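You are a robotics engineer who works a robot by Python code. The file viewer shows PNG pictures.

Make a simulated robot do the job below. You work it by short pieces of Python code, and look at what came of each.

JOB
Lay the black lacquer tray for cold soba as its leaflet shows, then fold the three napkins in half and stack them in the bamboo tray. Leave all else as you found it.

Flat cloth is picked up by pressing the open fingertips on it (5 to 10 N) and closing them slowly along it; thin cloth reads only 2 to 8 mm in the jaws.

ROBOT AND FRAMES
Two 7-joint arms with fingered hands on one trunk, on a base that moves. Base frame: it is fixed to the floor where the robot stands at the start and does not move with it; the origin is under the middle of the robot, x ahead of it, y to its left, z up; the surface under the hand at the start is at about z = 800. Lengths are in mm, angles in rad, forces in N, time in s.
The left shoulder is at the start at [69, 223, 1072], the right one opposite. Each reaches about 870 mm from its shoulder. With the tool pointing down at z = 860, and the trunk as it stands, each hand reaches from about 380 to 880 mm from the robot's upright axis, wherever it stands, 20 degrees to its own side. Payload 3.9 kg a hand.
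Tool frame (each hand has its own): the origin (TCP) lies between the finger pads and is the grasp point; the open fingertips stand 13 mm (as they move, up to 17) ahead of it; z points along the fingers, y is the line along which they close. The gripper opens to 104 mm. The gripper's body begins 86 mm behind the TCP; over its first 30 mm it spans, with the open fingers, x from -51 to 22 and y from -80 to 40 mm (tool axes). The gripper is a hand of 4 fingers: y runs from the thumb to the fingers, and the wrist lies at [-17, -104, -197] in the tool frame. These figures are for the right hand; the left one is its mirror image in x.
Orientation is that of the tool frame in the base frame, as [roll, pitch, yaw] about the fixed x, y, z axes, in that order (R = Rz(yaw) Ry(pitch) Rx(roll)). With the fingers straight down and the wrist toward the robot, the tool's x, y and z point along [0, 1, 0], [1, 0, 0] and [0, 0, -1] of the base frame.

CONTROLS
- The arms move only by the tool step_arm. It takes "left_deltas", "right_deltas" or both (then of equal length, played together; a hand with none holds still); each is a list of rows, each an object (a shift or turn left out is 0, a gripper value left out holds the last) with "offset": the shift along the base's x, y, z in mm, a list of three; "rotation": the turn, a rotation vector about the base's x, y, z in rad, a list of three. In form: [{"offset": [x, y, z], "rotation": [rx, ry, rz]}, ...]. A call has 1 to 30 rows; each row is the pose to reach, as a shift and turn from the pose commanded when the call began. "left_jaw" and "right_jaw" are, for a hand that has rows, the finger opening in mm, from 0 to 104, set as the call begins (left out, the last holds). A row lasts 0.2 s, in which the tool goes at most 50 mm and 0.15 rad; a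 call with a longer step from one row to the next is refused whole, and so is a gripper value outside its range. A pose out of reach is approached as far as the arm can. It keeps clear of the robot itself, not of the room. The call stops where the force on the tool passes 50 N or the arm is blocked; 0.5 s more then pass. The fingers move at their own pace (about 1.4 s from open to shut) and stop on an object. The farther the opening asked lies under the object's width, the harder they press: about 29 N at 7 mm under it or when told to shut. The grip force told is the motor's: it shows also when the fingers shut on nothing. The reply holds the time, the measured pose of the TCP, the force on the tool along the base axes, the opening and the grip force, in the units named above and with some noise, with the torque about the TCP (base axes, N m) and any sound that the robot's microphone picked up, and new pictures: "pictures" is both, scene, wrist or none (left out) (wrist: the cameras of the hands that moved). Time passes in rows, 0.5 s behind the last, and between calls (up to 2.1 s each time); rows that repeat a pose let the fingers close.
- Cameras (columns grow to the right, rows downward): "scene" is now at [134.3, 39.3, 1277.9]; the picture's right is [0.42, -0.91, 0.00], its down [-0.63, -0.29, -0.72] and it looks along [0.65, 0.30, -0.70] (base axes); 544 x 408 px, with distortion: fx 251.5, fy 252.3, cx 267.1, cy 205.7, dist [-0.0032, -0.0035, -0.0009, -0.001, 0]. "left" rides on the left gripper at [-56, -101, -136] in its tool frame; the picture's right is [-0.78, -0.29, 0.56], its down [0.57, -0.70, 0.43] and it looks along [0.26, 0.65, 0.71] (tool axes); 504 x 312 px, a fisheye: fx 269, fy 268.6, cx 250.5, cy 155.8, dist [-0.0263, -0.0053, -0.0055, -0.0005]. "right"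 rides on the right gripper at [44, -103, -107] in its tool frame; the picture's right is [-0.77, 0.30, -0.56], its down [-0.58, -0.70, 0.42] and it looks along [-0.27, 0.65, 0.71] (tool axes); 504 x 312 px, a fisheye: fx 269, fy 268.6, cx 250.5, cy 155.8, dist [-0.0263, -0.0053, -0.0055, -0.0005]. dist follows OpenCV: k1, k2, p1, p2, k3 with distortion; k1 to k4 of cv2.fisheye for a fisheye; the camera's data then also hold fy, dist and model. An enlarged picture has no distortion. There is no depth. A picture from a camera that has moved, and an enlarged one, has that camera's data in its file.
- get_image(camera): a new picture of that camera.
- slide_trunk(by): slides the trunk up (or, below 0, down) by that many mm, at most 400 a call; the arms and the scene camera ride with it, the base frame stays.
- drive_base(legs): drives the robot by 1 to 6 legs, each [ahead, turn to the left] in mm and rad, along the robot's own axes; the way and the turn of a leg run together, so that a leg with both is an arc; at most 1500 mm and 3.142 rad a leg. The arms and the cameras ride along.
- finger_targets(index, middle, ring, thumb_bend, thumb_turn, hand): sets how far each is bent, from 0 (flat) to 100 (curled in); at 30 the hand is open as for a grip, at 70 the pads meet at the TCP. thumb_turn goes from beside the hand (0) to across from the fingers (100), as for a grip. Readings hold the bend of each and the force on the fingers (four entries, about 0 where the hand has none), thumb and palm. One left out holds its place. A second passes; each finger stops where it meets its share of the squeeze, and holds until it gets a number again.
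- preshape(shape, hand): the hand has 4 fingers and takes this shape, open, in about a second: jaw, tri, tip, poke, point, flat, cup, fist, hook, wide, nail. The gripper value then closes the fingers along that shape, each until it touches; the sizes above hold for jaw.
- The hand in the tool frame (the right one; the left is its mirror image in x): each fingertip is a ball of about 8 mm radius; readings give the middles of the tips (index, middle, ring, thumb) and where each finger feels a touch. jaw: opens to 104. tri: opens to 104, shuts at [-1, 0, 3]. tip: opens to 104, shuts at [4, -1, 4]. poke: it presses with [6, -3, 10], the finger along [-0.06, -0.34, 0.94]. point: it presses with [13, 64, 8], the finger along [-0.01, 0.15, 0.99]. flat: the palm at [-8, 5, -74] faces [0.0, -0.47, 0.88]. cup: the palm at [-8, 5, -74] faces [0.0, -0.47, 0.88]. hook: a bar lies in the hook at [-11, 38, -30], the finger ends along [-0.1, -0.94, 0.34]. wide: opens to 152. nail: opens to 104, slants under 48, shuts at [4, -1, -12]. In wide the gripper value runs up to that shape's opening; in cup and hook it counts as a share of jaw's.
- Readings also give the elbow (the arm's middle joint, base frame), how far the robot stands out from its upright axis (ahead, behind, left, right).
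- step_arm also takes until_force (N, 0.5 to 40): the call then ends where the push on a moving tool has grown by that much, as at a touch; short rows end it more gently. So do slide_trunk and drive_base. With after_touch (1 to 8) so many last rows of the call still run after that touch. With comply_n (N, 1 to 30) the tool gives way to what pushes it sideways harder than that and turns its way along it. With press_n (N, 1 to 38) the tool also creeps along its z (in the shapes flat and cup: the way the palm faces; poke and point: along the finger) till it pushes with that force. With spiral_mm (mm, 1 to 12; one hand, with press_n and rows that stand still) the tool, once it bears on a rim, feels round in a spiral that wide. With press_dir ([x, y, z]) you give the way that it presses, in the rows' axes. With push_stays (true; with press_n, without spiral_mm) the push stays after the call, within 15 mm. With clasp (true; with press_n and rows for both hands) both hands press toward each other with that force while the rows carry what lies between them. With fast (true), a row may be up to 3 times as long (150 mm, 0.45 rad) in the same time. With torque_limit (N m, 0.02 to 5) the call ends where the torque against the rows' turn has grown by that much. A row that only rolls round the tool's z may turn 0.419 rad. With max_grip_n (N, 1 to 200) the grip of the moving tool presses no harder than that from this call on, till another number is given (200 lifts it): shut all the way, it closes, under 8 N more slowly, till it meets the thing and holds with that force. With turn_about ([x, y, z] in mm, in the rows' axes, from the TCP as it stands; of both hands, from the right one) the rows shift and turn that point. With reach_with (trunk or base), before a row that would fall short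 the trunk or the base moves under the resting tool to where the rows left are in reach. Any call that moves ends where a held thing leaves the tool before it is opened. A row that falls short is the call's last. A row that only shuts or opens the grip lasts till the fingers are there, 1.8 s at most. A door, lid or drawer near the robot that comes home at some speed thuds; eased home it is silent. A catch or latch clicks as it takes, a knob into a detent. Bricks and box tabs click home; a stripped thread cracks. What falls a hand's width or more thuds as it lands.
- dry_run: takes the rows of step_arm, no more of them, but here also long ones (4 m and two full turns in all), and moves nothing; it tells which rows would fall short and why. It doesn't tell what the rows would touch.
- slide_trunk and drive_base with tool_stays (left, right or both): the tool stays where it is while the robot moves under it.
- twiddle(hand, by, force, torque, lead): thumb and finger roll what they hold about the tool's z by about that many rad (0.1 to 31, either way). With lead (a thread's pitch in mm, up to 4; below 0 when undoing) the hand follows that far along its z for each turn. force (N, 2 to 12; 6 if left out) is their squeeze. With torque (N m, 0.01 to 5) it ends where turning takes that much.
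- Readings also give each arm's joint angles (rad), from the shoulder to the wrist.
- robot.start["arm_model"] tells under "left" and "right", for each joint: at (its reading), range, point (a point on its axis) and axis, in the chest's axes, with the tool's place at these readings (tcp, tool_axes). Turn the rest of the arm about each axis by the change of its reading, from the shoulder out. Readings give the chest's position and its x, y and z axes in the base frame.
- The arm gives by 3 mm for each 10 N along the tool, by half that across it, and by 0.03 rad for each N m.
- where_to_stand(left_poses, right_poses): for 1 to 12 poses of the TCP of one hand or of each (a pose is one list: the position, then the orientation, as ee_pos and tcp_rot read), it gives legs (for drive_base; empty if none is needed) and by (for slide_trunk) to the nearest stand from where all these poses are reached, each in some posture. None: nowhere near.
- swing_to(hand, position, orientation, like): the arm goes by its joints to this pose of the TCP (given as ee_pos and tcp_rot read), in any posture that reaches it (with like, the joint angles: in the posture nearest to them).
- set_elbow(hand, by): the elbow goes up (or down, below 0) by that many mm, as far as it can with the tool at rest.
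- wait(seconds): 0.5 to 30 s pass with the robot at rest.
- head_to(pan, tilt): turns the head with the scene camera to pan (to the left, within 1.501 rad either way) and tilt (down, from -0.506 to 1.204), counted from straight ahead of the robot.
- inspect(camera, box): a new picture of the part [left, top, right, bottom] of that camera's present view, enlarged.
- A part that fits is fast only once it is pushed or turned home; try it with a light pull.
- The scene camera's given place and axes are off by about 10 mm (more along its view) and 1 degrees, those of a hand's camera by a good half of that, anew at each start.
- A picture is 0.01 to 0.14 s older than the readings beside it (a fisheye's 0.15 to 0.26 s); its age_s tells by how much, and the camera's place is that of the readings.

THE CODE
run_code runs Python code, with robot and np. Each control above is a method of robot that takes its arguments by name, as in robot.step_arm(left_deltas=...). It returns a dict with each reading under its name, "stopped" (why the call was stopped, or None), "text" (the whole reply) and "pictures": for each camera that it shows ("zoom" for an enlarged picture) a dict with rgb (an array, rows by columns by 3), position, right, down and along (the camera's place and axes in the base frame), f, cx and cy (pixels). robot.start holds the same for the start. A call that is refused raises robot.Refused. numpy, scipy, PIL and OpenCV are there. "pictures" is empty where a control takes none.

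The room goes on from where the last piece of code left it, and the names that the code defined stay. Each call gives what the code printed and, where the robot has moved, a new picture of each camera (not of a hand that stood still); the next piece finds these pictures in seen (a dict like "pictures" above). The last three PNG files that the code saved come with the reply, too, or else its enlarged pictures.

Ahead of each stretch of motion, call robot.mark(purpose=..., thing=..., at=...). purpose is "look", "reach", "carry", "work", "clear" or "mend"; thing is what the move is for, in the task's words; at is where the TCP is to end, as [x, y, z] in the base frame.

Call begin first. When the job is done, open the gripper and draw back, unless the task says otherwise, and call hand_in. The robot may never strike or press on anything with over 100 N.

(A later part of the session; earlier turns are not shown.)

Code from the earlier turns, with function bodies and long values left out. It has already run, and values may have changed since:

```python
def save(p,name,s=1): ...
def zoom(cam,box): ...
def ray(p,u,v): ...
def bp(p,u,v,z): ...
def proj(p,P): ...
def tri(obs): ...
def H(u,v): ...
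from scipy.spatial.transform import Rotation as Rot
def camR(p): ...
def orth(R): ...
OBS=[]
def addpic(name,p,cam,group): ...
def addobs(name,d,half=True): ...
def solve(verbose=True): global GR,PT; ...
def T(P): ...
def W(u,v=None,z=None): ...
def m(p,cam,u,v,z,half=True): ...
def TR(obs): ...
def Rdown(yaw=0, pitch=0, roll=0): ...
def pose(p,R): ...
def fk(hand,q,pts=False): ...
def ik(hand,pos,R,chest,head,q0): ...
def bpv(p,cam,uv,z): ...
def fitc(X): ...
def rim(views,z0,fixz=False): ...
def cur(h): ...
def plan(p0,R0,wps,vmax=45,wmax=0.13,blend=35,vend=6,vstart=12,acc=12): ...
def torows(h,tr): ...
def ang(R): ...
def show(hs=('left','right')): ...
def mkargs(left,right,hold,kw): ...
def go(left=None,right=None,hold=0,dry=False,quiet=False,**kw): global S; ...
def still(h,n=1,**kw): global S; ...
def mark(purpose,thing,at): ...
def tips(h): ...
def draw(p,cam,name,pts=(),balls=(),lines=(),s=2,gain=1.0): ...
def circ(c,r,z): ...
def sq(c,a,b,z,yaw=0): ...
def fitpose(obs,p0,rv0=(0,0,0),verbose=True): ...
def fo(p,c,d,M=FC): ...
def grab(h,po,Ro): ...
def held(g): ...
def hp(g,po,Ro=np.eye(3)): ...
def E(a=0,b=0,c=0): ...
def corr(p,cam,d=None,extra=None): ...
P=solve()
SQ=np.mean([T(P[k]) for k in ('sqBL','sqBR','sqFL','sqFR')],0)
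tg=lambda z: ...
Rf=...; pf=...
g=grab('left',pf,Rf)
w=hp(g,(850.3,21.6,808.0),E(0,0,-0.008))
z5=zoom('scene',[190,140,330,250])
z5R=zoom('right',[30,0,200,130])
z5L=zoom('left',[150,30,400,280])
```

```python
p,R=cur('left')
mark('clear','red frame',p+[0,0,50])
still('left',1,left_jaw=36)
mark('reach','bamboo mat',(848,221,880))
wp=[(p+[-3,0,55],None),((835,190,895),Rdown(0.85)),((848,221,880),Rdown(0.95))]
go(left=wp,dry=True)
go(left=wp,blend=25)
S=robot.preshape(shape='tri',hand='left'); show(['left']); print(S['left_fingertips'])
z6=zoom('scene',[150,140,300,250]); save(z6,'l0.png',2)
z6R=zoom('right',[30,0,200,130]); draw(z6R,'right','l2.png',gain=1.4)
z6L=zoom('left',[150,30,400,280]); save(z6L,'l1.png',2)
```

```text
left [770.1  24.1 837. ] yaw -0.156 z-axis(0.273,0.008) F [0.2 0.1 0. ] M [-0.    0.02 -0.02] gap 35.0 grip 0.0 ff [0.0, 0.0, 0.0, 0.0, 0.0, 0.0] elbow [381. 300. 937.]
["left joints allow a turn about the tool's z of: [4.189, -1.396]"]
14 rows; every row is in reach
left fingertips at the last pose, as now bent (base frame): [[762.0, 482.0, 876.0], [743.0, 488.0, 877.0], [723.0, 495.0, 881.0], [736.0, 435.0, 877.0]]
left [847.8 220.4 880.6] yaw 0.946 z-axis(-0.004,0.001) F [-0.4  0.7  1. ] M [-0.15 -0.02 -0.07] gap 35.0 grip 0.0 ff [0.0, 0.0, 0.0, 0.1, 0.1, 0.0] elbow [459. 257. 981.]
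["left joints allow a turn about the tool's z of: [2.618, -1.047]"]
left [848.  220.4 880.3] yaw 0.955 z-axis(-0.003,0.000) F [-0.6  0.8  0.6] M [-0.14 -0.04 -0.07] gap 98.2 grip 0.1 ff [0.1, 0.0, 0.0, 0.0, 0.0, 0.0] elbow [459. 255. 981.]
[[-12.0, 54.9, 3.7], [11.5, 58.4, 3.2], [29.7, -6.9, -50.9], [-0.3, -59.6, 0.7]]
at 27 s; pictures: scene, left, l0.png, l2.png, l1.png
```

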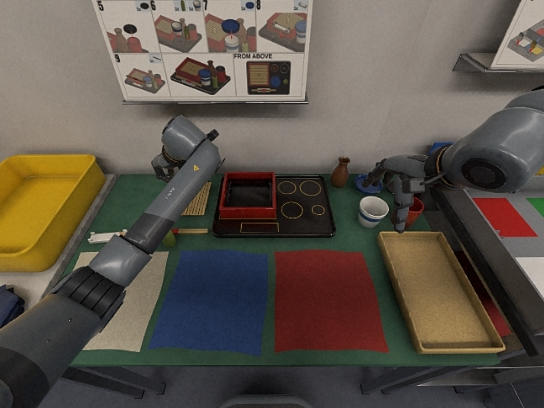

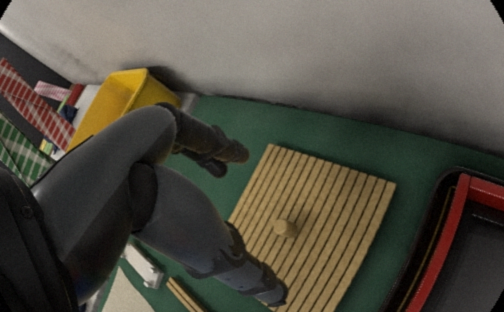

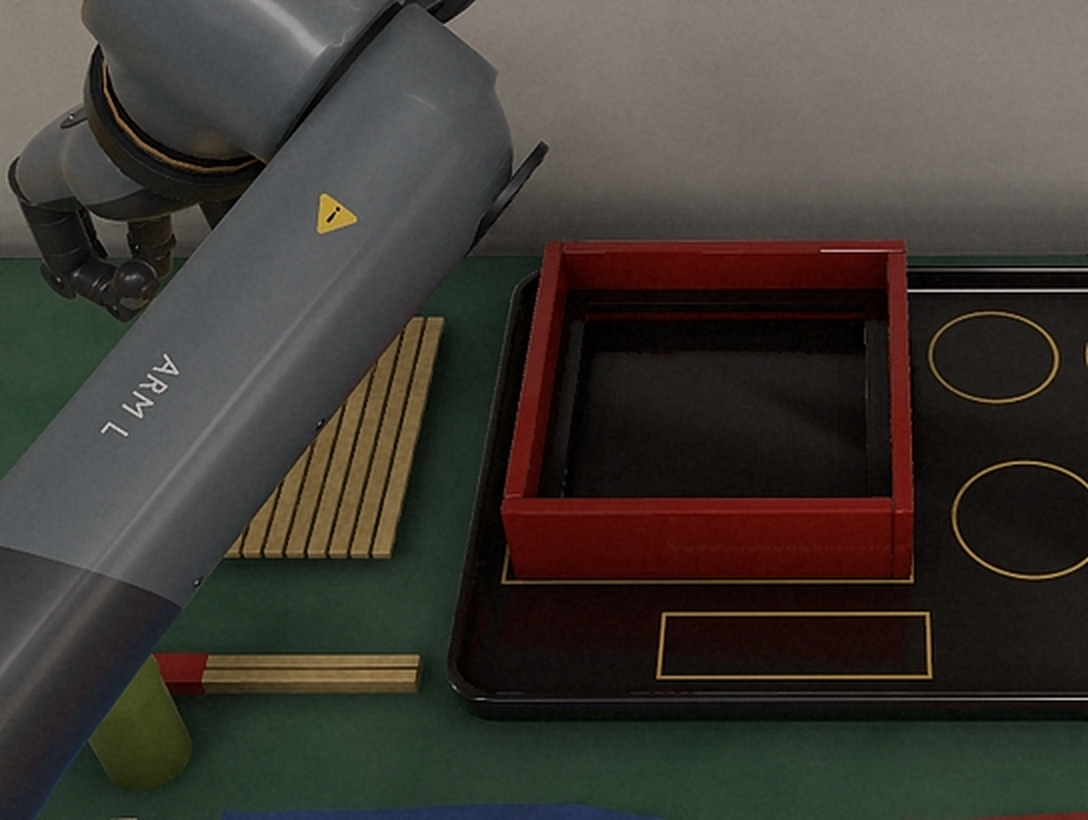

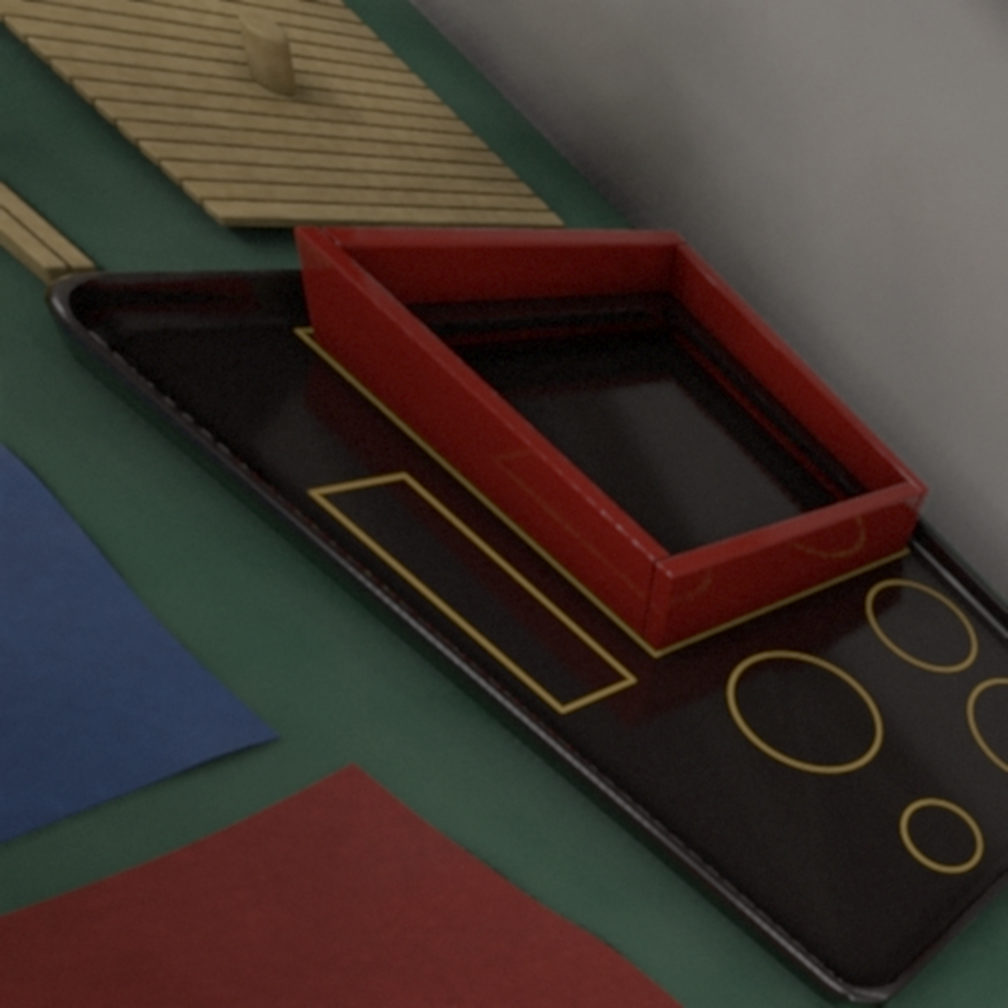

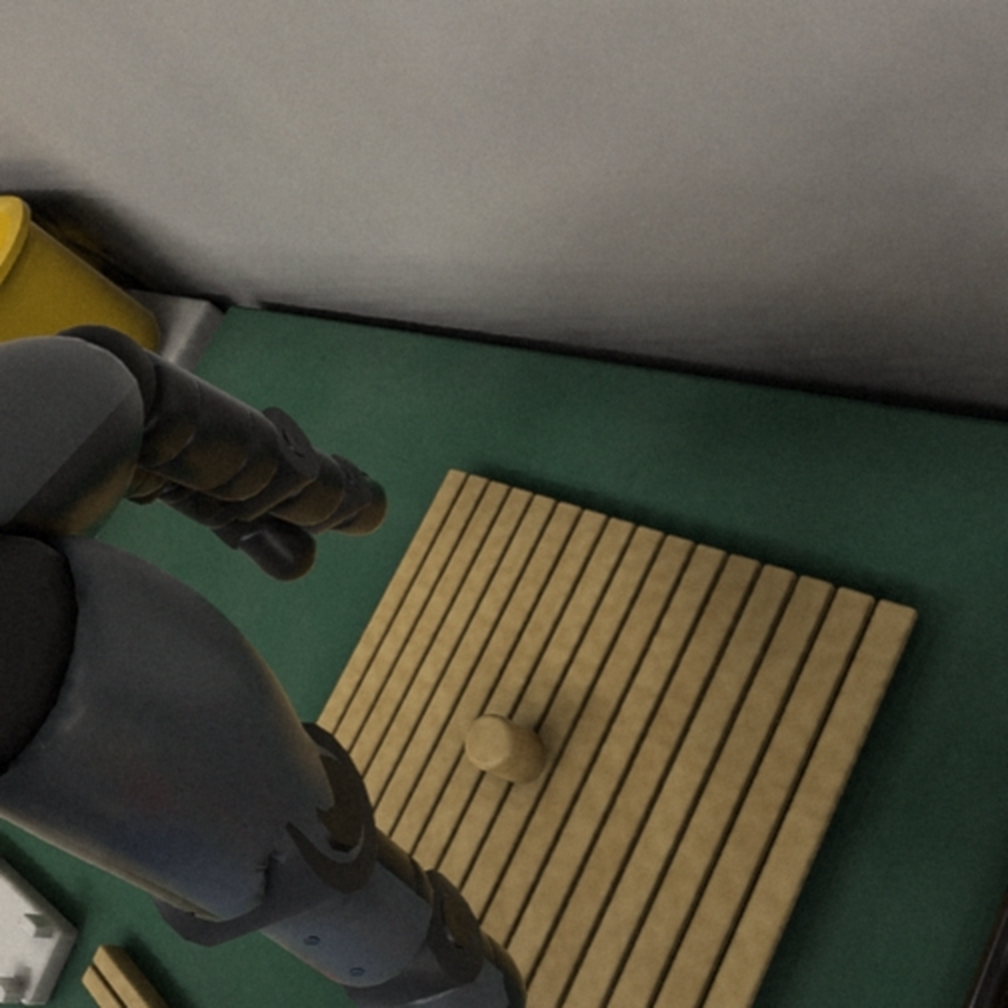

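```python
print('knob by left cam',m(z6L,'left',490,742,831.7),'matBL',m(z6L,'left',450,470,811.6),'matBR',m(z6L,'left',917,610,811.6))
print([T(P[k]).round(1) for k in ('knob','matBL','matBR')])
addpic('z6',z6,'scene','s4');addpic('z6R',z6R,'right','r4');addpic('z6L',z6L,'left','l6')
addobs('z6L',dict(knob=(490,742),matBL=(450,470),matBR=(917,610)))
addobs('z6',dict(matBR=(444,318),matFR=(390,553),sqFL=(503,581),sqFR=(911,581),rBL=(663,613),rBR=(929,613),rFR=(931,678),rFL=(658,678),F_FL=(501,512),F_FR=(913,512),F_BR=(905,241),F_BL=(545,241)))
addobs('z6R',dict(F_FL=(295,230),F_FR=(669,573),F_BR=(928,490),F_BL=(680,232),matFR=(222,219),matBR=(563,223)))
P=solve()
pF,RF=fitpose(fo(z6,'scene',dict(tFL=(501,512),tFR=(913,512),tBR=(905,241),tBL=(545,241),bFL=(514,578),bFR=(910,578)))+fo(z6R,'right',dict(tFL=(295,230),tFR=(669,573),tBR=(928,490),tBL=(680,232),bFR=(660,646),bBR=(906,547))),(848,22,807))
print('inner',m(z6,'scene',523,497,846.5),m(z6,'scene',892,497,846.5),m(z6,'scene',887,253,846.5),m(z6,'scene',561,253,846.5))
print([T(P[k]).round(1) for k in ('knob','matBL','matBR','matFR','matFL','F_FL','F_FR','F_BR','F_BL')])
def truepose(h,gp,p):
    # where the TCP truly is, by the fit of this picture's group
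    tc=np.array(S[h+'_ee_pos']); o=np.array(p['position']); e=GR[gp]
    return T(o+e[:3]+Rot.from_rotvec(e[3:]).apply(tc-o)).round(1)
print(truepose('left','l6',z6L))
```

```text
knob by left cam [850.  221.8 831.7] matBL [920.8 292.3 811.6] matBR [919.8 151.5 811.6]
[array([849.9, 220.9, 832.4]), array([922. , 289.5, 811.7]), array([919.5, 150.7, 811.6])]
scene [ 8.5 -6.4 -9.9] [0.007 0.002 0.008]
left [ 1.2 -1.1 -2.7] [-0.009  0.     0.   ]
right [-3.4 -3.9  5.5] [ 0.004 -0.002  0.001]
  l0 [0.4 1.1 0.4] [-0.001  0.     0.001]
  l1 [-0.3 -0.1  1.1] [ 0.001 -0.001  0.001]
  l2 [ 0.8 -1.8 -2. ] [-0.001  0.002  0.002]
  l3 [ 0.5 -0.1 -1.4] [-0.002  0.002  0.003]
  l4 [-1.5  0.2  2.8] [ 0.004 -0.003 -0.001]
  l6 [-0.2 -0.  -0.9] [-0.001  0.    -0.004]
  r0 [-0.7  0.1 -0.8] [ 0.    -0.001  0.001]
  r1 [-0.7  0.6  0.1] [-0.001 -0.001  0.   ]
  r4 [1.8 0.5 0.4] [ 0.001  0.002 -0.   ]
  s0 [-0.3 -0.   0.2] [-0. -0. -0.]
  s1 [ 0.1 -0.  -0.2] [ 0.     0.    -0.001]
  s4 [ 0.2 -0.   0.1] [-0.    -0.     0.001]
  sup [ 0.  -0.   0.1] [-0. -0. -0.]
planes {'tray': np.float64(807.3), 'cloth': np.float64(802.7), 'mat': np.float64(812.1), 'frame': np.float64(841.7)} rms 0.88 bad [(('zR', 'rFR'), np.float64(3.2)), (('z4', 'fr4tFR'), np.float64(2.6))]
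pos [849.6  20.9 808.5] euler [-0.005 -0.002 -0.01 ] res [0.7 0.6 0.4 0.8 0.7 0.9 0.5 1.  1.7 1.5 1.3 1. ]
inner [779.2  93.8 846.5] [778.1 -50.8 846.5] [922.4 -51.5 846.5] [923.7  93.4 846.5]
[array([850.2, 220.9, 832. ]), array([920.8, 289.7, 812.3]), array([919. , 150.8, 812.1]), array([779.7, 152.6, 812. ]), array([781.2, 291. , 812.1]), array([769.8, 101. , 847.7]), array([767.1, -58.6, 850.7]), array([928. , -59.4, 847.5]), array([933.2, 101.4, 846.7])]
[848.2 220.3 879.3]
at 27 s; pictures: none, as the robot has not moved
```

```python
FRC=np.array([850.6,21.2]); FRY=-0.008
mark('reach','bamboo mat',(850,221.3,828))
go(left=[((850,221.3,828),Rdown(0.95))],left_jaw=42,vmax=14,vend=4)
print(tips('left'))
still('left',1,left_jaw=0,max_grip_n=12)
print(S['left_fingertips'])
z7R=zoom('right',[30,0,130,80]); draw(z7R,'right','l2.png',gain=1.4)
z7L=zoom('left',[150,30,420,300]); save(z7L,'l1.png',2)
```

```text
left [850.1 221.4 827.9] yaw 0.946 z-axis(0.003,0.002) F [-0.5  0.9  0.8] M [-0.16 -0.01 -0.07] gap 43.7 grip 0.0 ff [0.0, 0.0, 0.0, 0.1, 0.1, 0.0] elbow [448. 253. 970.]
["left joints allow a turn about the tool's z of: [2.443, -0.873]"]
[[873.7 239.7 824.5]
 [857.8 250.8 823.5]
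 [821.6 233.1 882.2]
 [831.  195.7 824.7]]
left [850.  221.6 827.9] yaw 0.948 z-axis(0.005,0.001) F [-0.5  0.9  0.4] M [-0.15 -0.04 -0.07] gap 6.9 grip 7.7 ff [3.5, 1.3, 0.0, 0.0, 4.5, 0.1] elbow [448. 253. 970.]
["left joints allow a turn about the tool's z of: [2.443, -0.873]"]
[[-8.1, 9.9, 3.5], [11.5, 5.6, 3.5], [30.4, -6.5, -55.7], [0.0, -14.0, 1.8]]
at 30 s; pictures: scene, left, l2.png, l1.png
```

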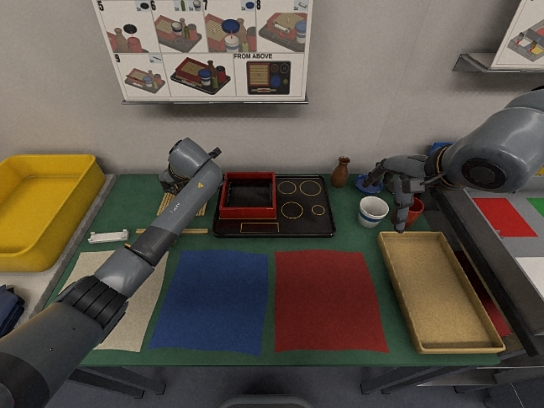

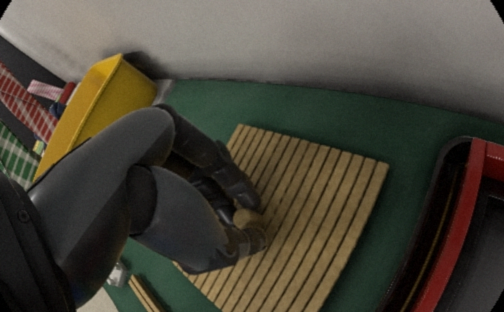

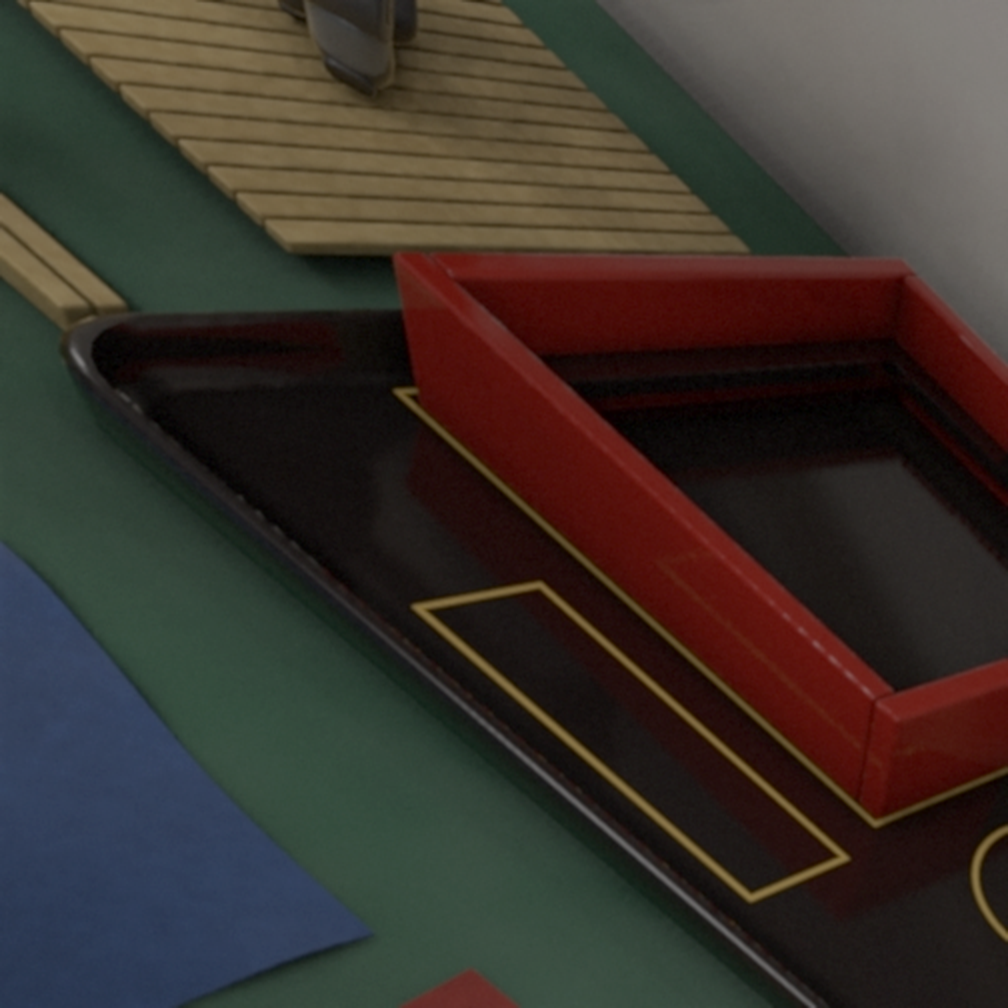

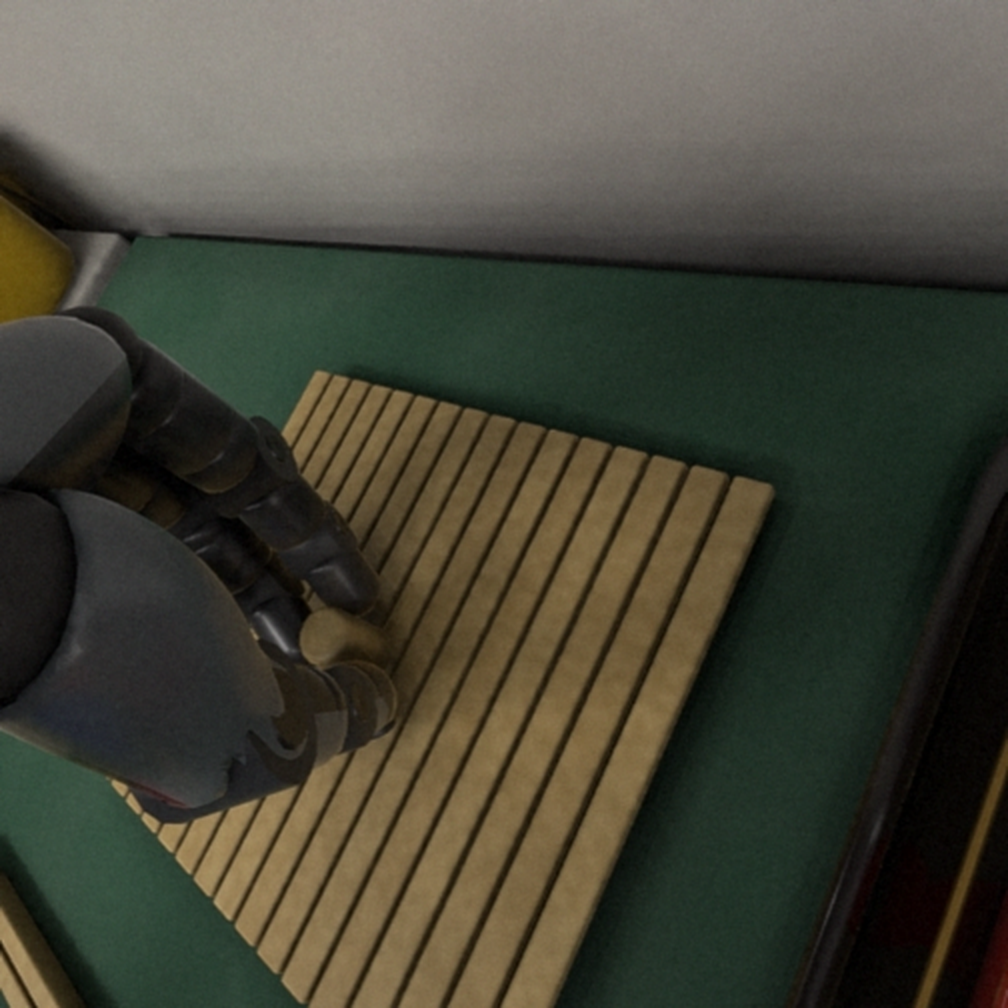

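```python
mark('carry','bamboo mat',(848,205,890))
go(left=[((850,219,865),None),((848,205,890),Rdown(0.83))],vmax=25,blend=15)
print(S['left_fingertips'])
z7=zoom('scene',[130,140,280,250]); save(z7,'l0.png',2)
z7L=zoom('left',[150,40,420,310]); save(z7L,'l1.png',2)
```

```text
left [847.7 205.2 890.2] yaw 0.829 z-axis(-0.001,0.002) F [-0.6  0.6 -0.1] M [-0.09 -0.06 -0.06] gap 3.9 grip 11.6 ff [7.7, 3.4, 0.0, 0.0, 9.5, 0.0] elbow [456. 260. 980.]
["left joints allow a turn about the tool's z of: [2.443, -1.047]"]
[[-8.1, 9.9, 3.5], [9.9, 4.3, 2.6], [29.3, -5.1, -64.3], [0.4, -12.3, 3.3]]
at 32 s; pictures: scene, left, l0.png, l1.png
```

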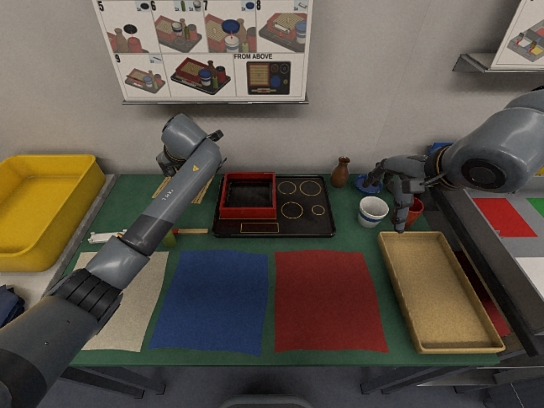

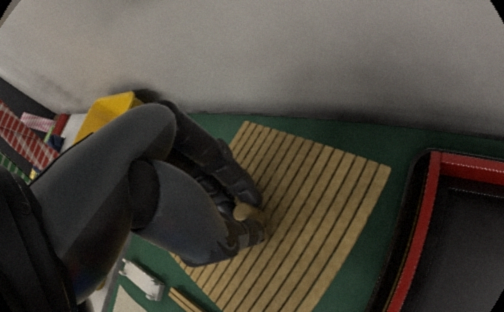

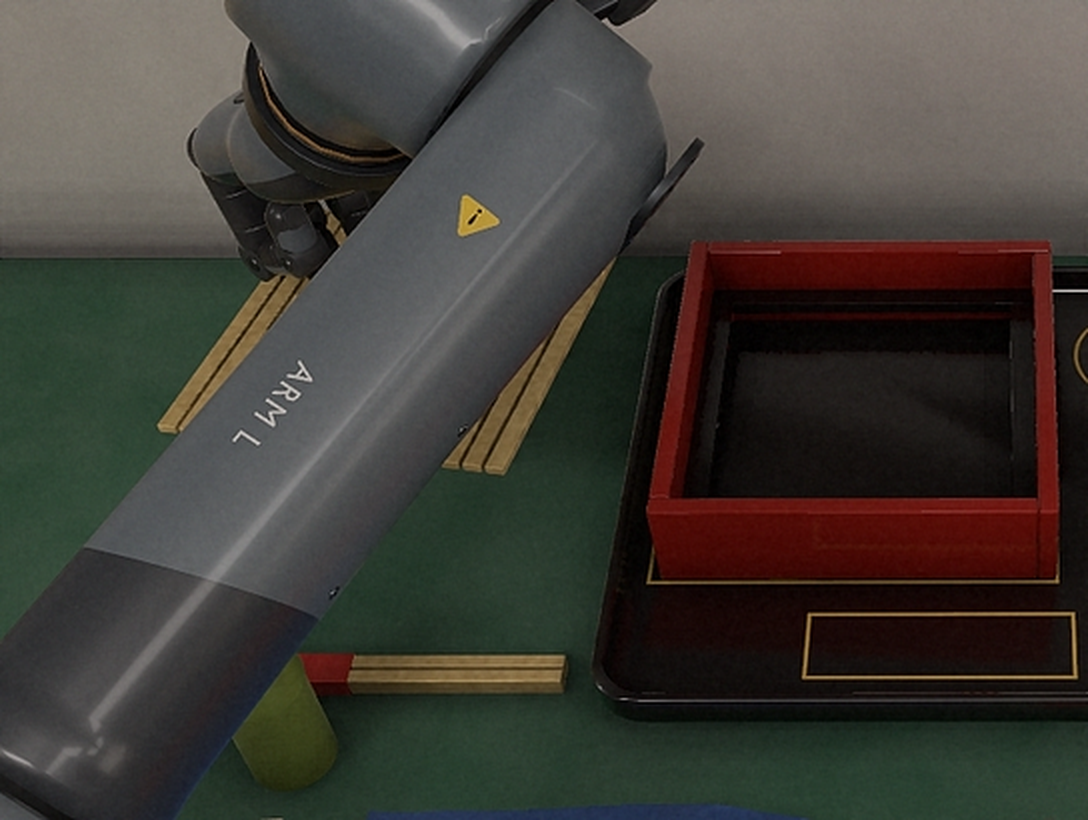

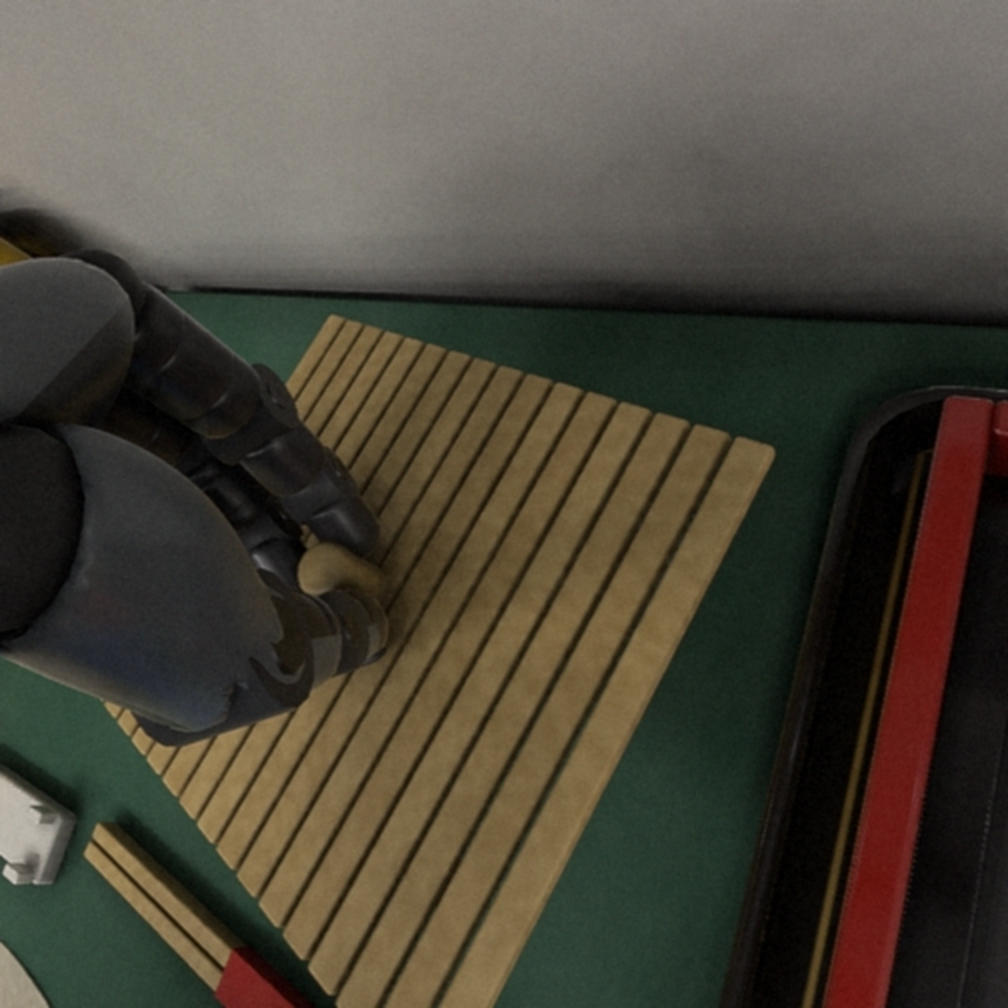

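```python
MC=dict(FL=(-69.8,69.3,0),FR=(-69.8,-69.3,0),BL=(69.8,69.3,0),BR=(69.8,-69.3,0),K=(0,0,20))
pm,Rm=fitpose(fo(z7,'scene',dict(FL=(158,426),FR=(503,468)),MC)+fo(z7L,'left',dict(BL=(331,315),BR=(776,448),K=(324,569)),MC),(848,205,875))
g=grab('left',pm,Rm)
w=hp(g,(FRC[0],FRC[1],866),E(0,0,FRY-np.pi/2)); w1=hp(g,(848,60,876),E(0,0,-1.3))
print(w[0],ang(w[1]))
go(left=[w1,w],dry=True)
```

```text
pos [846.3 205.6 875.2] euler [-0.003  0.044 -0.173] res [0.2 0.3 0.3 0.3 0.3]
[850.447  20.365 881.095] yaw -0.576 z-axis(0.005,-0.043)
14 rows; every row is in reach
left fingertips at the last pose, as now bent (base frame): [[814.0, 259.0, 878.0], [815.0, 278.0, 878.0], [809.0, 302.0, 944.0], [795.0, 274.0, 878.0]]
at 32 s; pictures: scene
```

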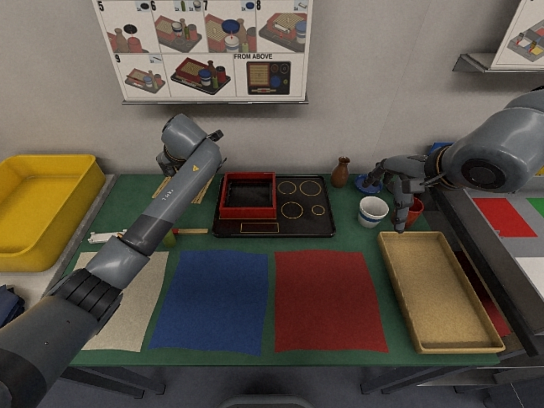

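```python
w1=hp(g,(850,21,882),E(0,0,FRY-np.pi/2)); w=hp(g,(FRC[0],FRC[1],863),E(0,0,FRY-np.pi/2))
mark('carry','bamboo mat',w[0])
go(left=[w1,w],blend=10,vend=4)
print(S['left_fingertips'])
z8=zoom('scene',[195,140,315,230]); save(z8,'l0.png',2)
z8R=zoom('right',[50,0,190,100]); draw(z8R,'right','l2.png',gain=1.4)
z8L=zoom('left',[150,40,420,310]); save(z8L,'l1.png',2)
```

```text
left [850.6  20.5 877.4] yaw -0.577 z-axis(0.003,-0.044) F [ 0.4 -0.  -1.1] M [-0.04  0.02 -0.02] gap 4.8 grip 12.1 ff [9.9, 3.5, 0.1, 0.0, 10.0, 0.1] elbow [469. 261. 994.]
["left joints allow a turn about the tool's z of: [1.047, -1.92]"]
[[-8.1, 9.9, 3.5], [9.9, 4.3, 2.6], [29.3, -5.1, -64.3], [-0.2, -12.0, 2.3]]
at 35 s; pictures: scene, left, l0.png, l2.png, l1.png
```

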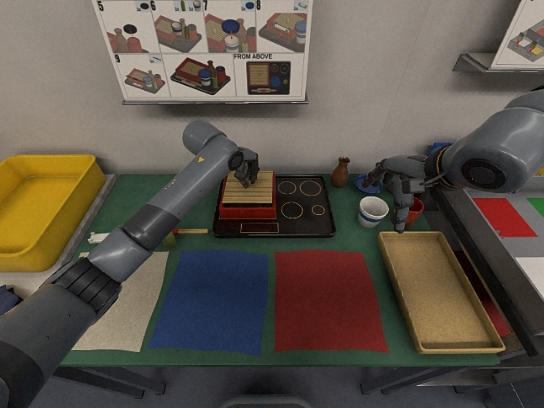

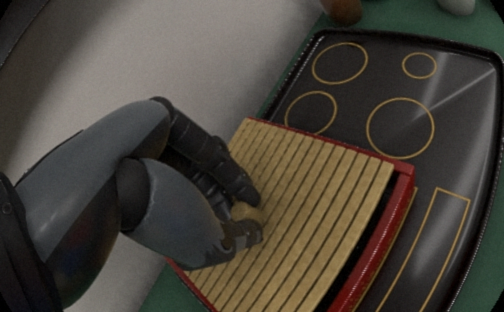

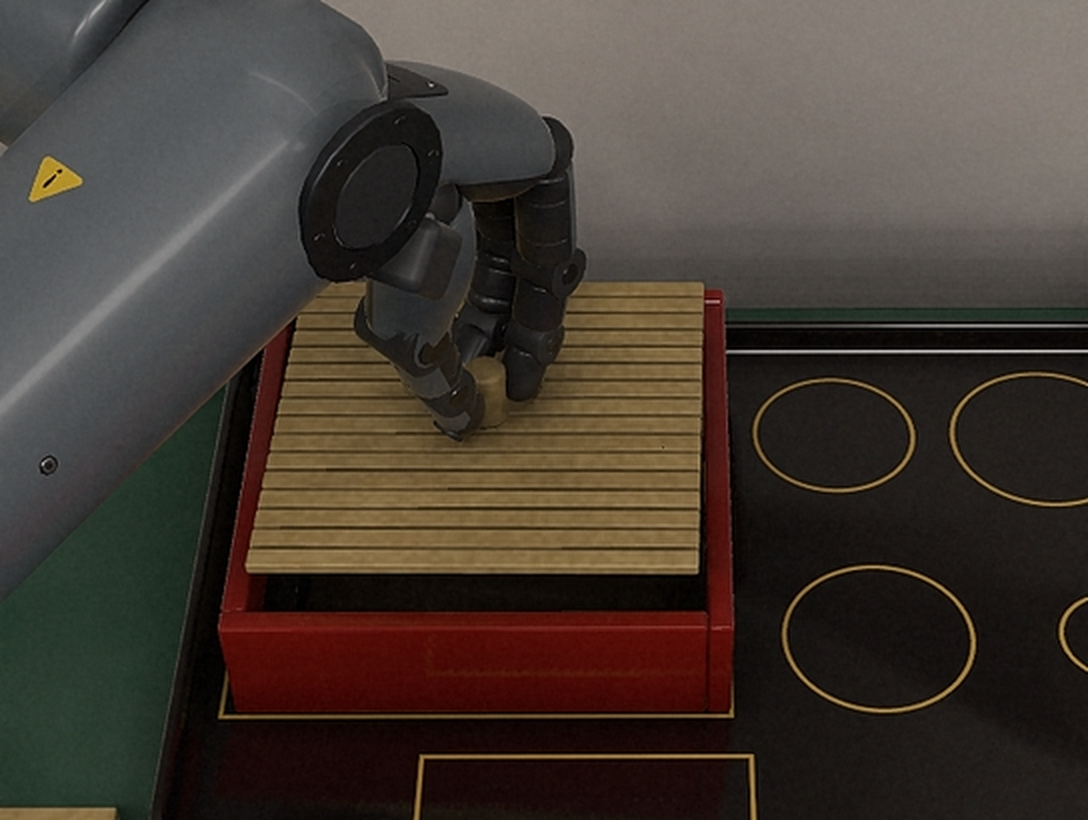

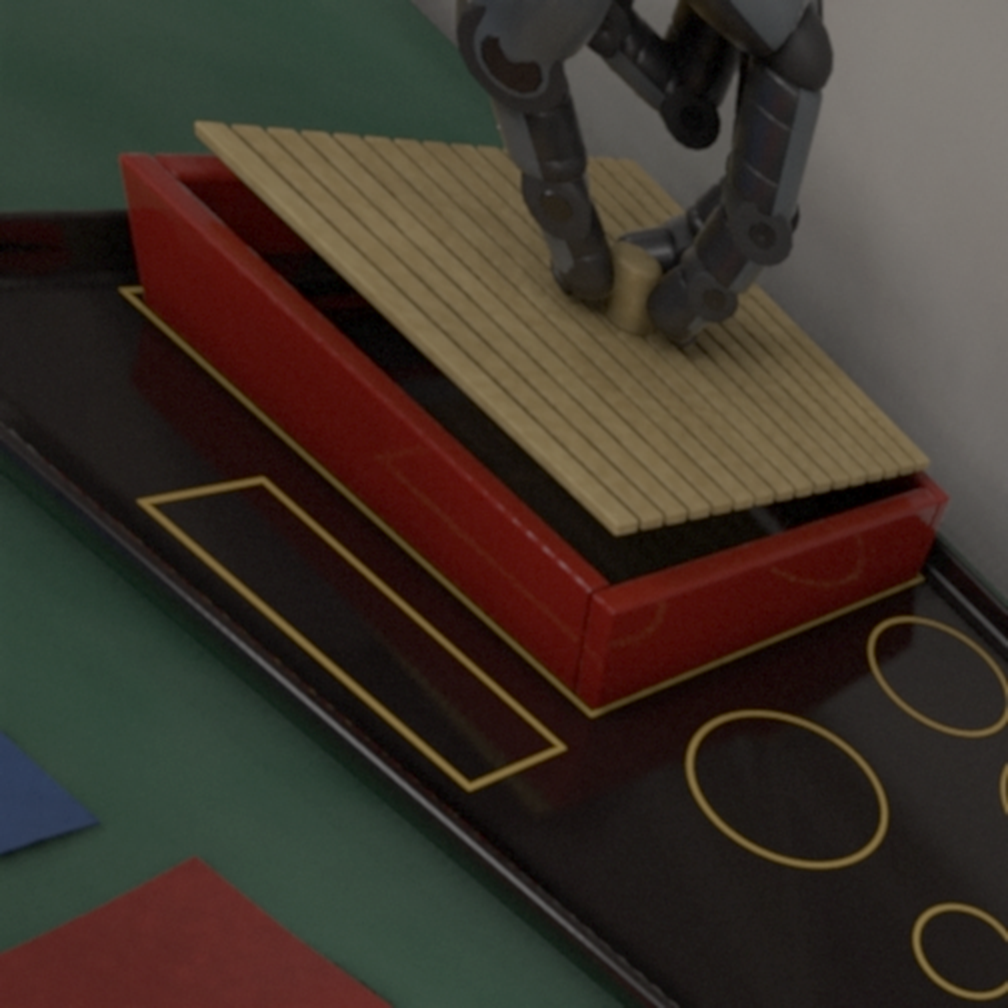

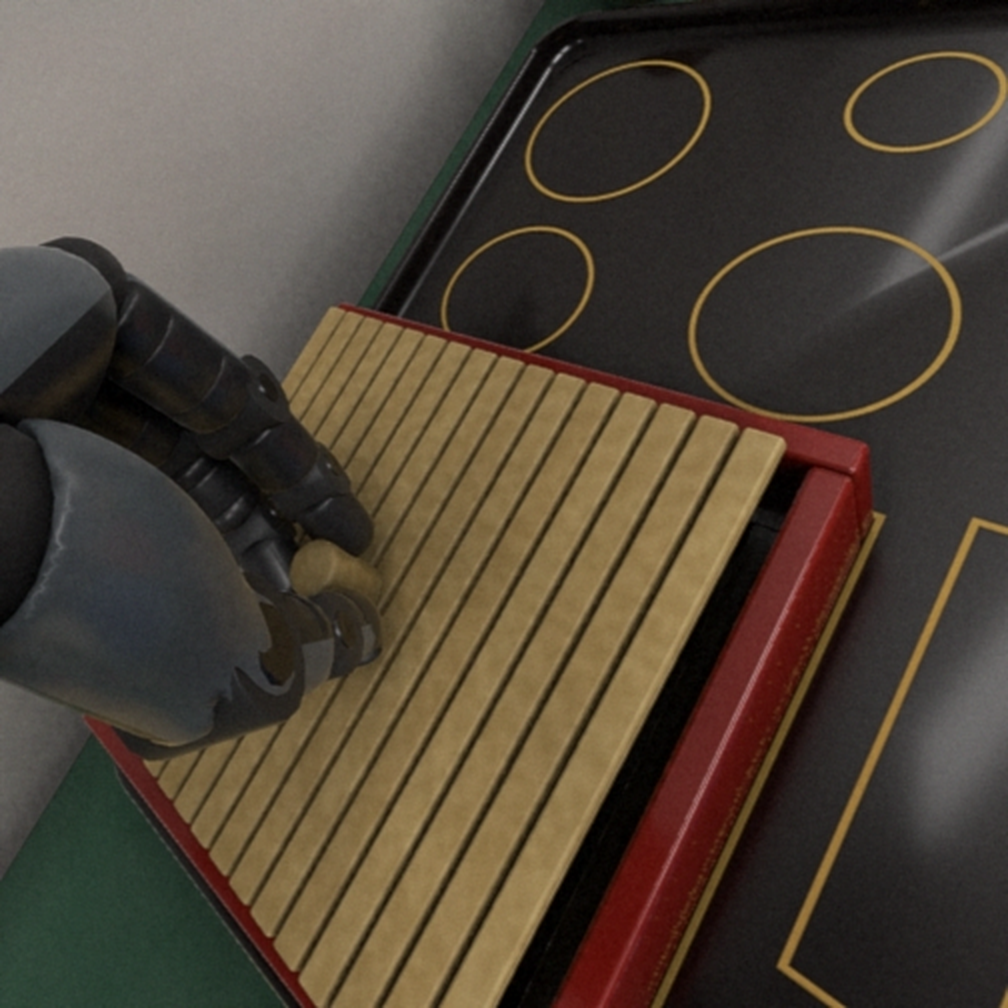

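```python
addpic('z8',z8,'scene','s8');addpic('z8R',z8R,'right','r4');addpic('z8L',z8L,'left','l8')
addobs('z8',dict(sqFL=(221,716),sqFR=(731,716),rBL=(421,757),rBR=(752,756),F_FL=(219,629),F_FR=(733,628),F_BR=(723,291),m8FL=(246,567),m8FR=(698,568),m8BR=(703,283)))
addobs('z8R',dict(sqFL=(122,291),sqFR=(591,713),sqBR=(920,579),rBL=(264,481),rBR=(563,747),rFR=(471,787),rFL=(141,501),F_FL=(120,156),F_FR=(606,611),F_BR=(948,496),m8FL=(195,123),m8FR=(617,527),m8BR=(929,463),m8BL=(632,159)))
addobs('z8L',dict(sqFR=(881,517),rBR=(975,522),rBL=(785,966),F_FR=(866,445),m8FR=(786,439),m8BR=(331,307),F_BR=(342,304)))
OBS[:]=[o for o in OBS if not (o[0]=='z6R' and o[1]=='F_FR')]
P=solve()
M2=dict(FL=(-69.3,69.8,0),FR=(-69.3,-69.8,0),BL=(69.3,69.8,0),BR=(69.3,-69.8,0),K=(0,0,20))
pm,Rm=fitpose(fo(z8,'scene',dict(FL=(246,567),FR=(698,568),BR=(703,283)),M2)+fo(z8R,'right',dict(FL=(195,123),FR=(617,527),BR=(929,463),BL=(632,159)),M2)+fo(z8L,'left',dict(FR=(786,439),BR=(331,307),K=(316,567)),M2),(848,21,863))
pF,RF=fitpose(fo(z8,'scene',dict(tFL=(219,629),tFR=(733,628),tBR=(723,291)))+fo(z8R,'right',dict(tFL=(120,156),tFR=(606,611),tBR=(948,496)))+fo(z8L,'left',dict(tFR=(866,445),tBR=(342,304))),(848,21,807))
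for k in ('F_FL','F_FR','F_BR','F_BL','m8FL','m8FR','m8BR'): print(k,T(P[k]).round(1))
```

```text
scene [ 8.2 -6.6 -9.3] [0.008 0.002 0.008]
left [ 0.9 -1.6 -2.3] [-0.009  0.001  0.   ]
right [-3.4 -4.5  5.5] [ 0.004 -0.001  0.001]
  l0 [0.2 1.4 0.3] [-0.001 -0.     0.001]
  l1 [-0.4  0.1  1. ] [ 0.002 -0.001  0.001]
  l2 [ 0.7 -1.6 -2. ] [-0.001  0.002  0.002]
  l3 [ 0.3  0.1 -1.4] [-0.001  0.002  0.003]
  l4 [-1.5  0.6  2.6] [ 0.004 -0.004  0.   ]
  l6 [-0.1 -0.1 -0.8] [-0.001  0.    -0.004]
  l8 [ 0.1 -1.2  0.3] [-0.002  0.002 -0.002]
  r0 [-0.7  0.2 -0.9] [ 0.001 -0.001  0.   ]
  r1 [-0.6  0.6 -0.2] [-0.001 -0.001  0.   ]
  r4 [1.8 0.4 0.8] [ 0.001  0.002 -0.   ]
  s0 [-0.2 -0.   0.2] [-0. -0. -0.]
  s1 [ 0.1 -0.  -0.2] [ 0.     0.    -0.001]
  s4 [0.1 0.  0.1] [-0.    -0.     0.001]
  s8 [ 0.  -0.1  0. ] [-0. -0.  0.]
  sup [-0. -0. -0.] [-0.  0. -0.]
planes {'tray': np.float64(807.5), 'cloth': np.float64(802.8), 'mat': np.float64(812.2), 'frame': np.float64(841.8)} rms 0.87 bad [(('zR', 'rFR'), np.float64(3.3)), (('z4', 'fr4tFR'), np.float64(2.7))]
pos [850.   19.8 862.3] euler [-0.016  0.033 -0.031] res [0.3 0.1 0.3 0.4 0.2 0.8 0.2 0.4 0.7 0.7]
pos [849.2  21.  808.7] euler [-0.003  0.004 -0.007] res [1.  0.4 0.2 0.6 1.1 0.9 0.2 0.1]
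F_FL [770.2 101.  848.3]
F_FR [768.8 -58.2 848.9]
F_BR [928.  -59.2 848.6]
F_BL [933.7 101.6 847. ]
m8FL [782.6  91.6 863.9]
m8FR [778.2 -47.8 866.1]
m8BR [918.9 -52.1 860. ]
at 35 s; pictures: none, as the robot has not moved
```

```python
g=grab('left',pm,Rm)
tg=lambda z: hp(g,(849.2,21.2,z),E(0,0,-0.007))
mark('carry','bamboo mat',tg(829)[0])
go(left=[tg(856),tg(822)],vmax=4,vstart=4,vend=4,blend=2,until_force=2.5)
print(held(g)[0])
z8=zoom('scene',[195,140,315,230]); save(z8,'l0.png',2)
z8R=zoom('right',[50,0,190,100]); draw(z8R,'right','l2.png',gain=1.4)
z8L=zoom('left',[150,40,420,310]); save(z8L,'l1.png',2)
```

```text
STOPPED: stopped in row 11 (left hand): the force on the tool changed by as much as was asked; the commanded pose now lies on the row's line, as far along as the tool got
left [849.3  20.7 846.4] yaw -0.557 z-axis(0.036,-0.029) F [ 0.2 -0.5  0.5] M [ 0.02 -0.01  0.02] gap 5.3 grip 11.6 ff [10.3, 3.7, 0.0, 0.1, 10.3, 0.1] elbow [457. 260. 982.]
["left joints allow a turn about the tool's z of: [1.222, -1.92]", "stopped in row 11 (left hand): the force on the tool changed by as much as was asked; the commanded pose now lies on the row's line, as far along as the tool got"]
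[849.193  20.332 831.286]
at 38 s; pictures: scene, left, l0.png, l2.png, l1.png
```

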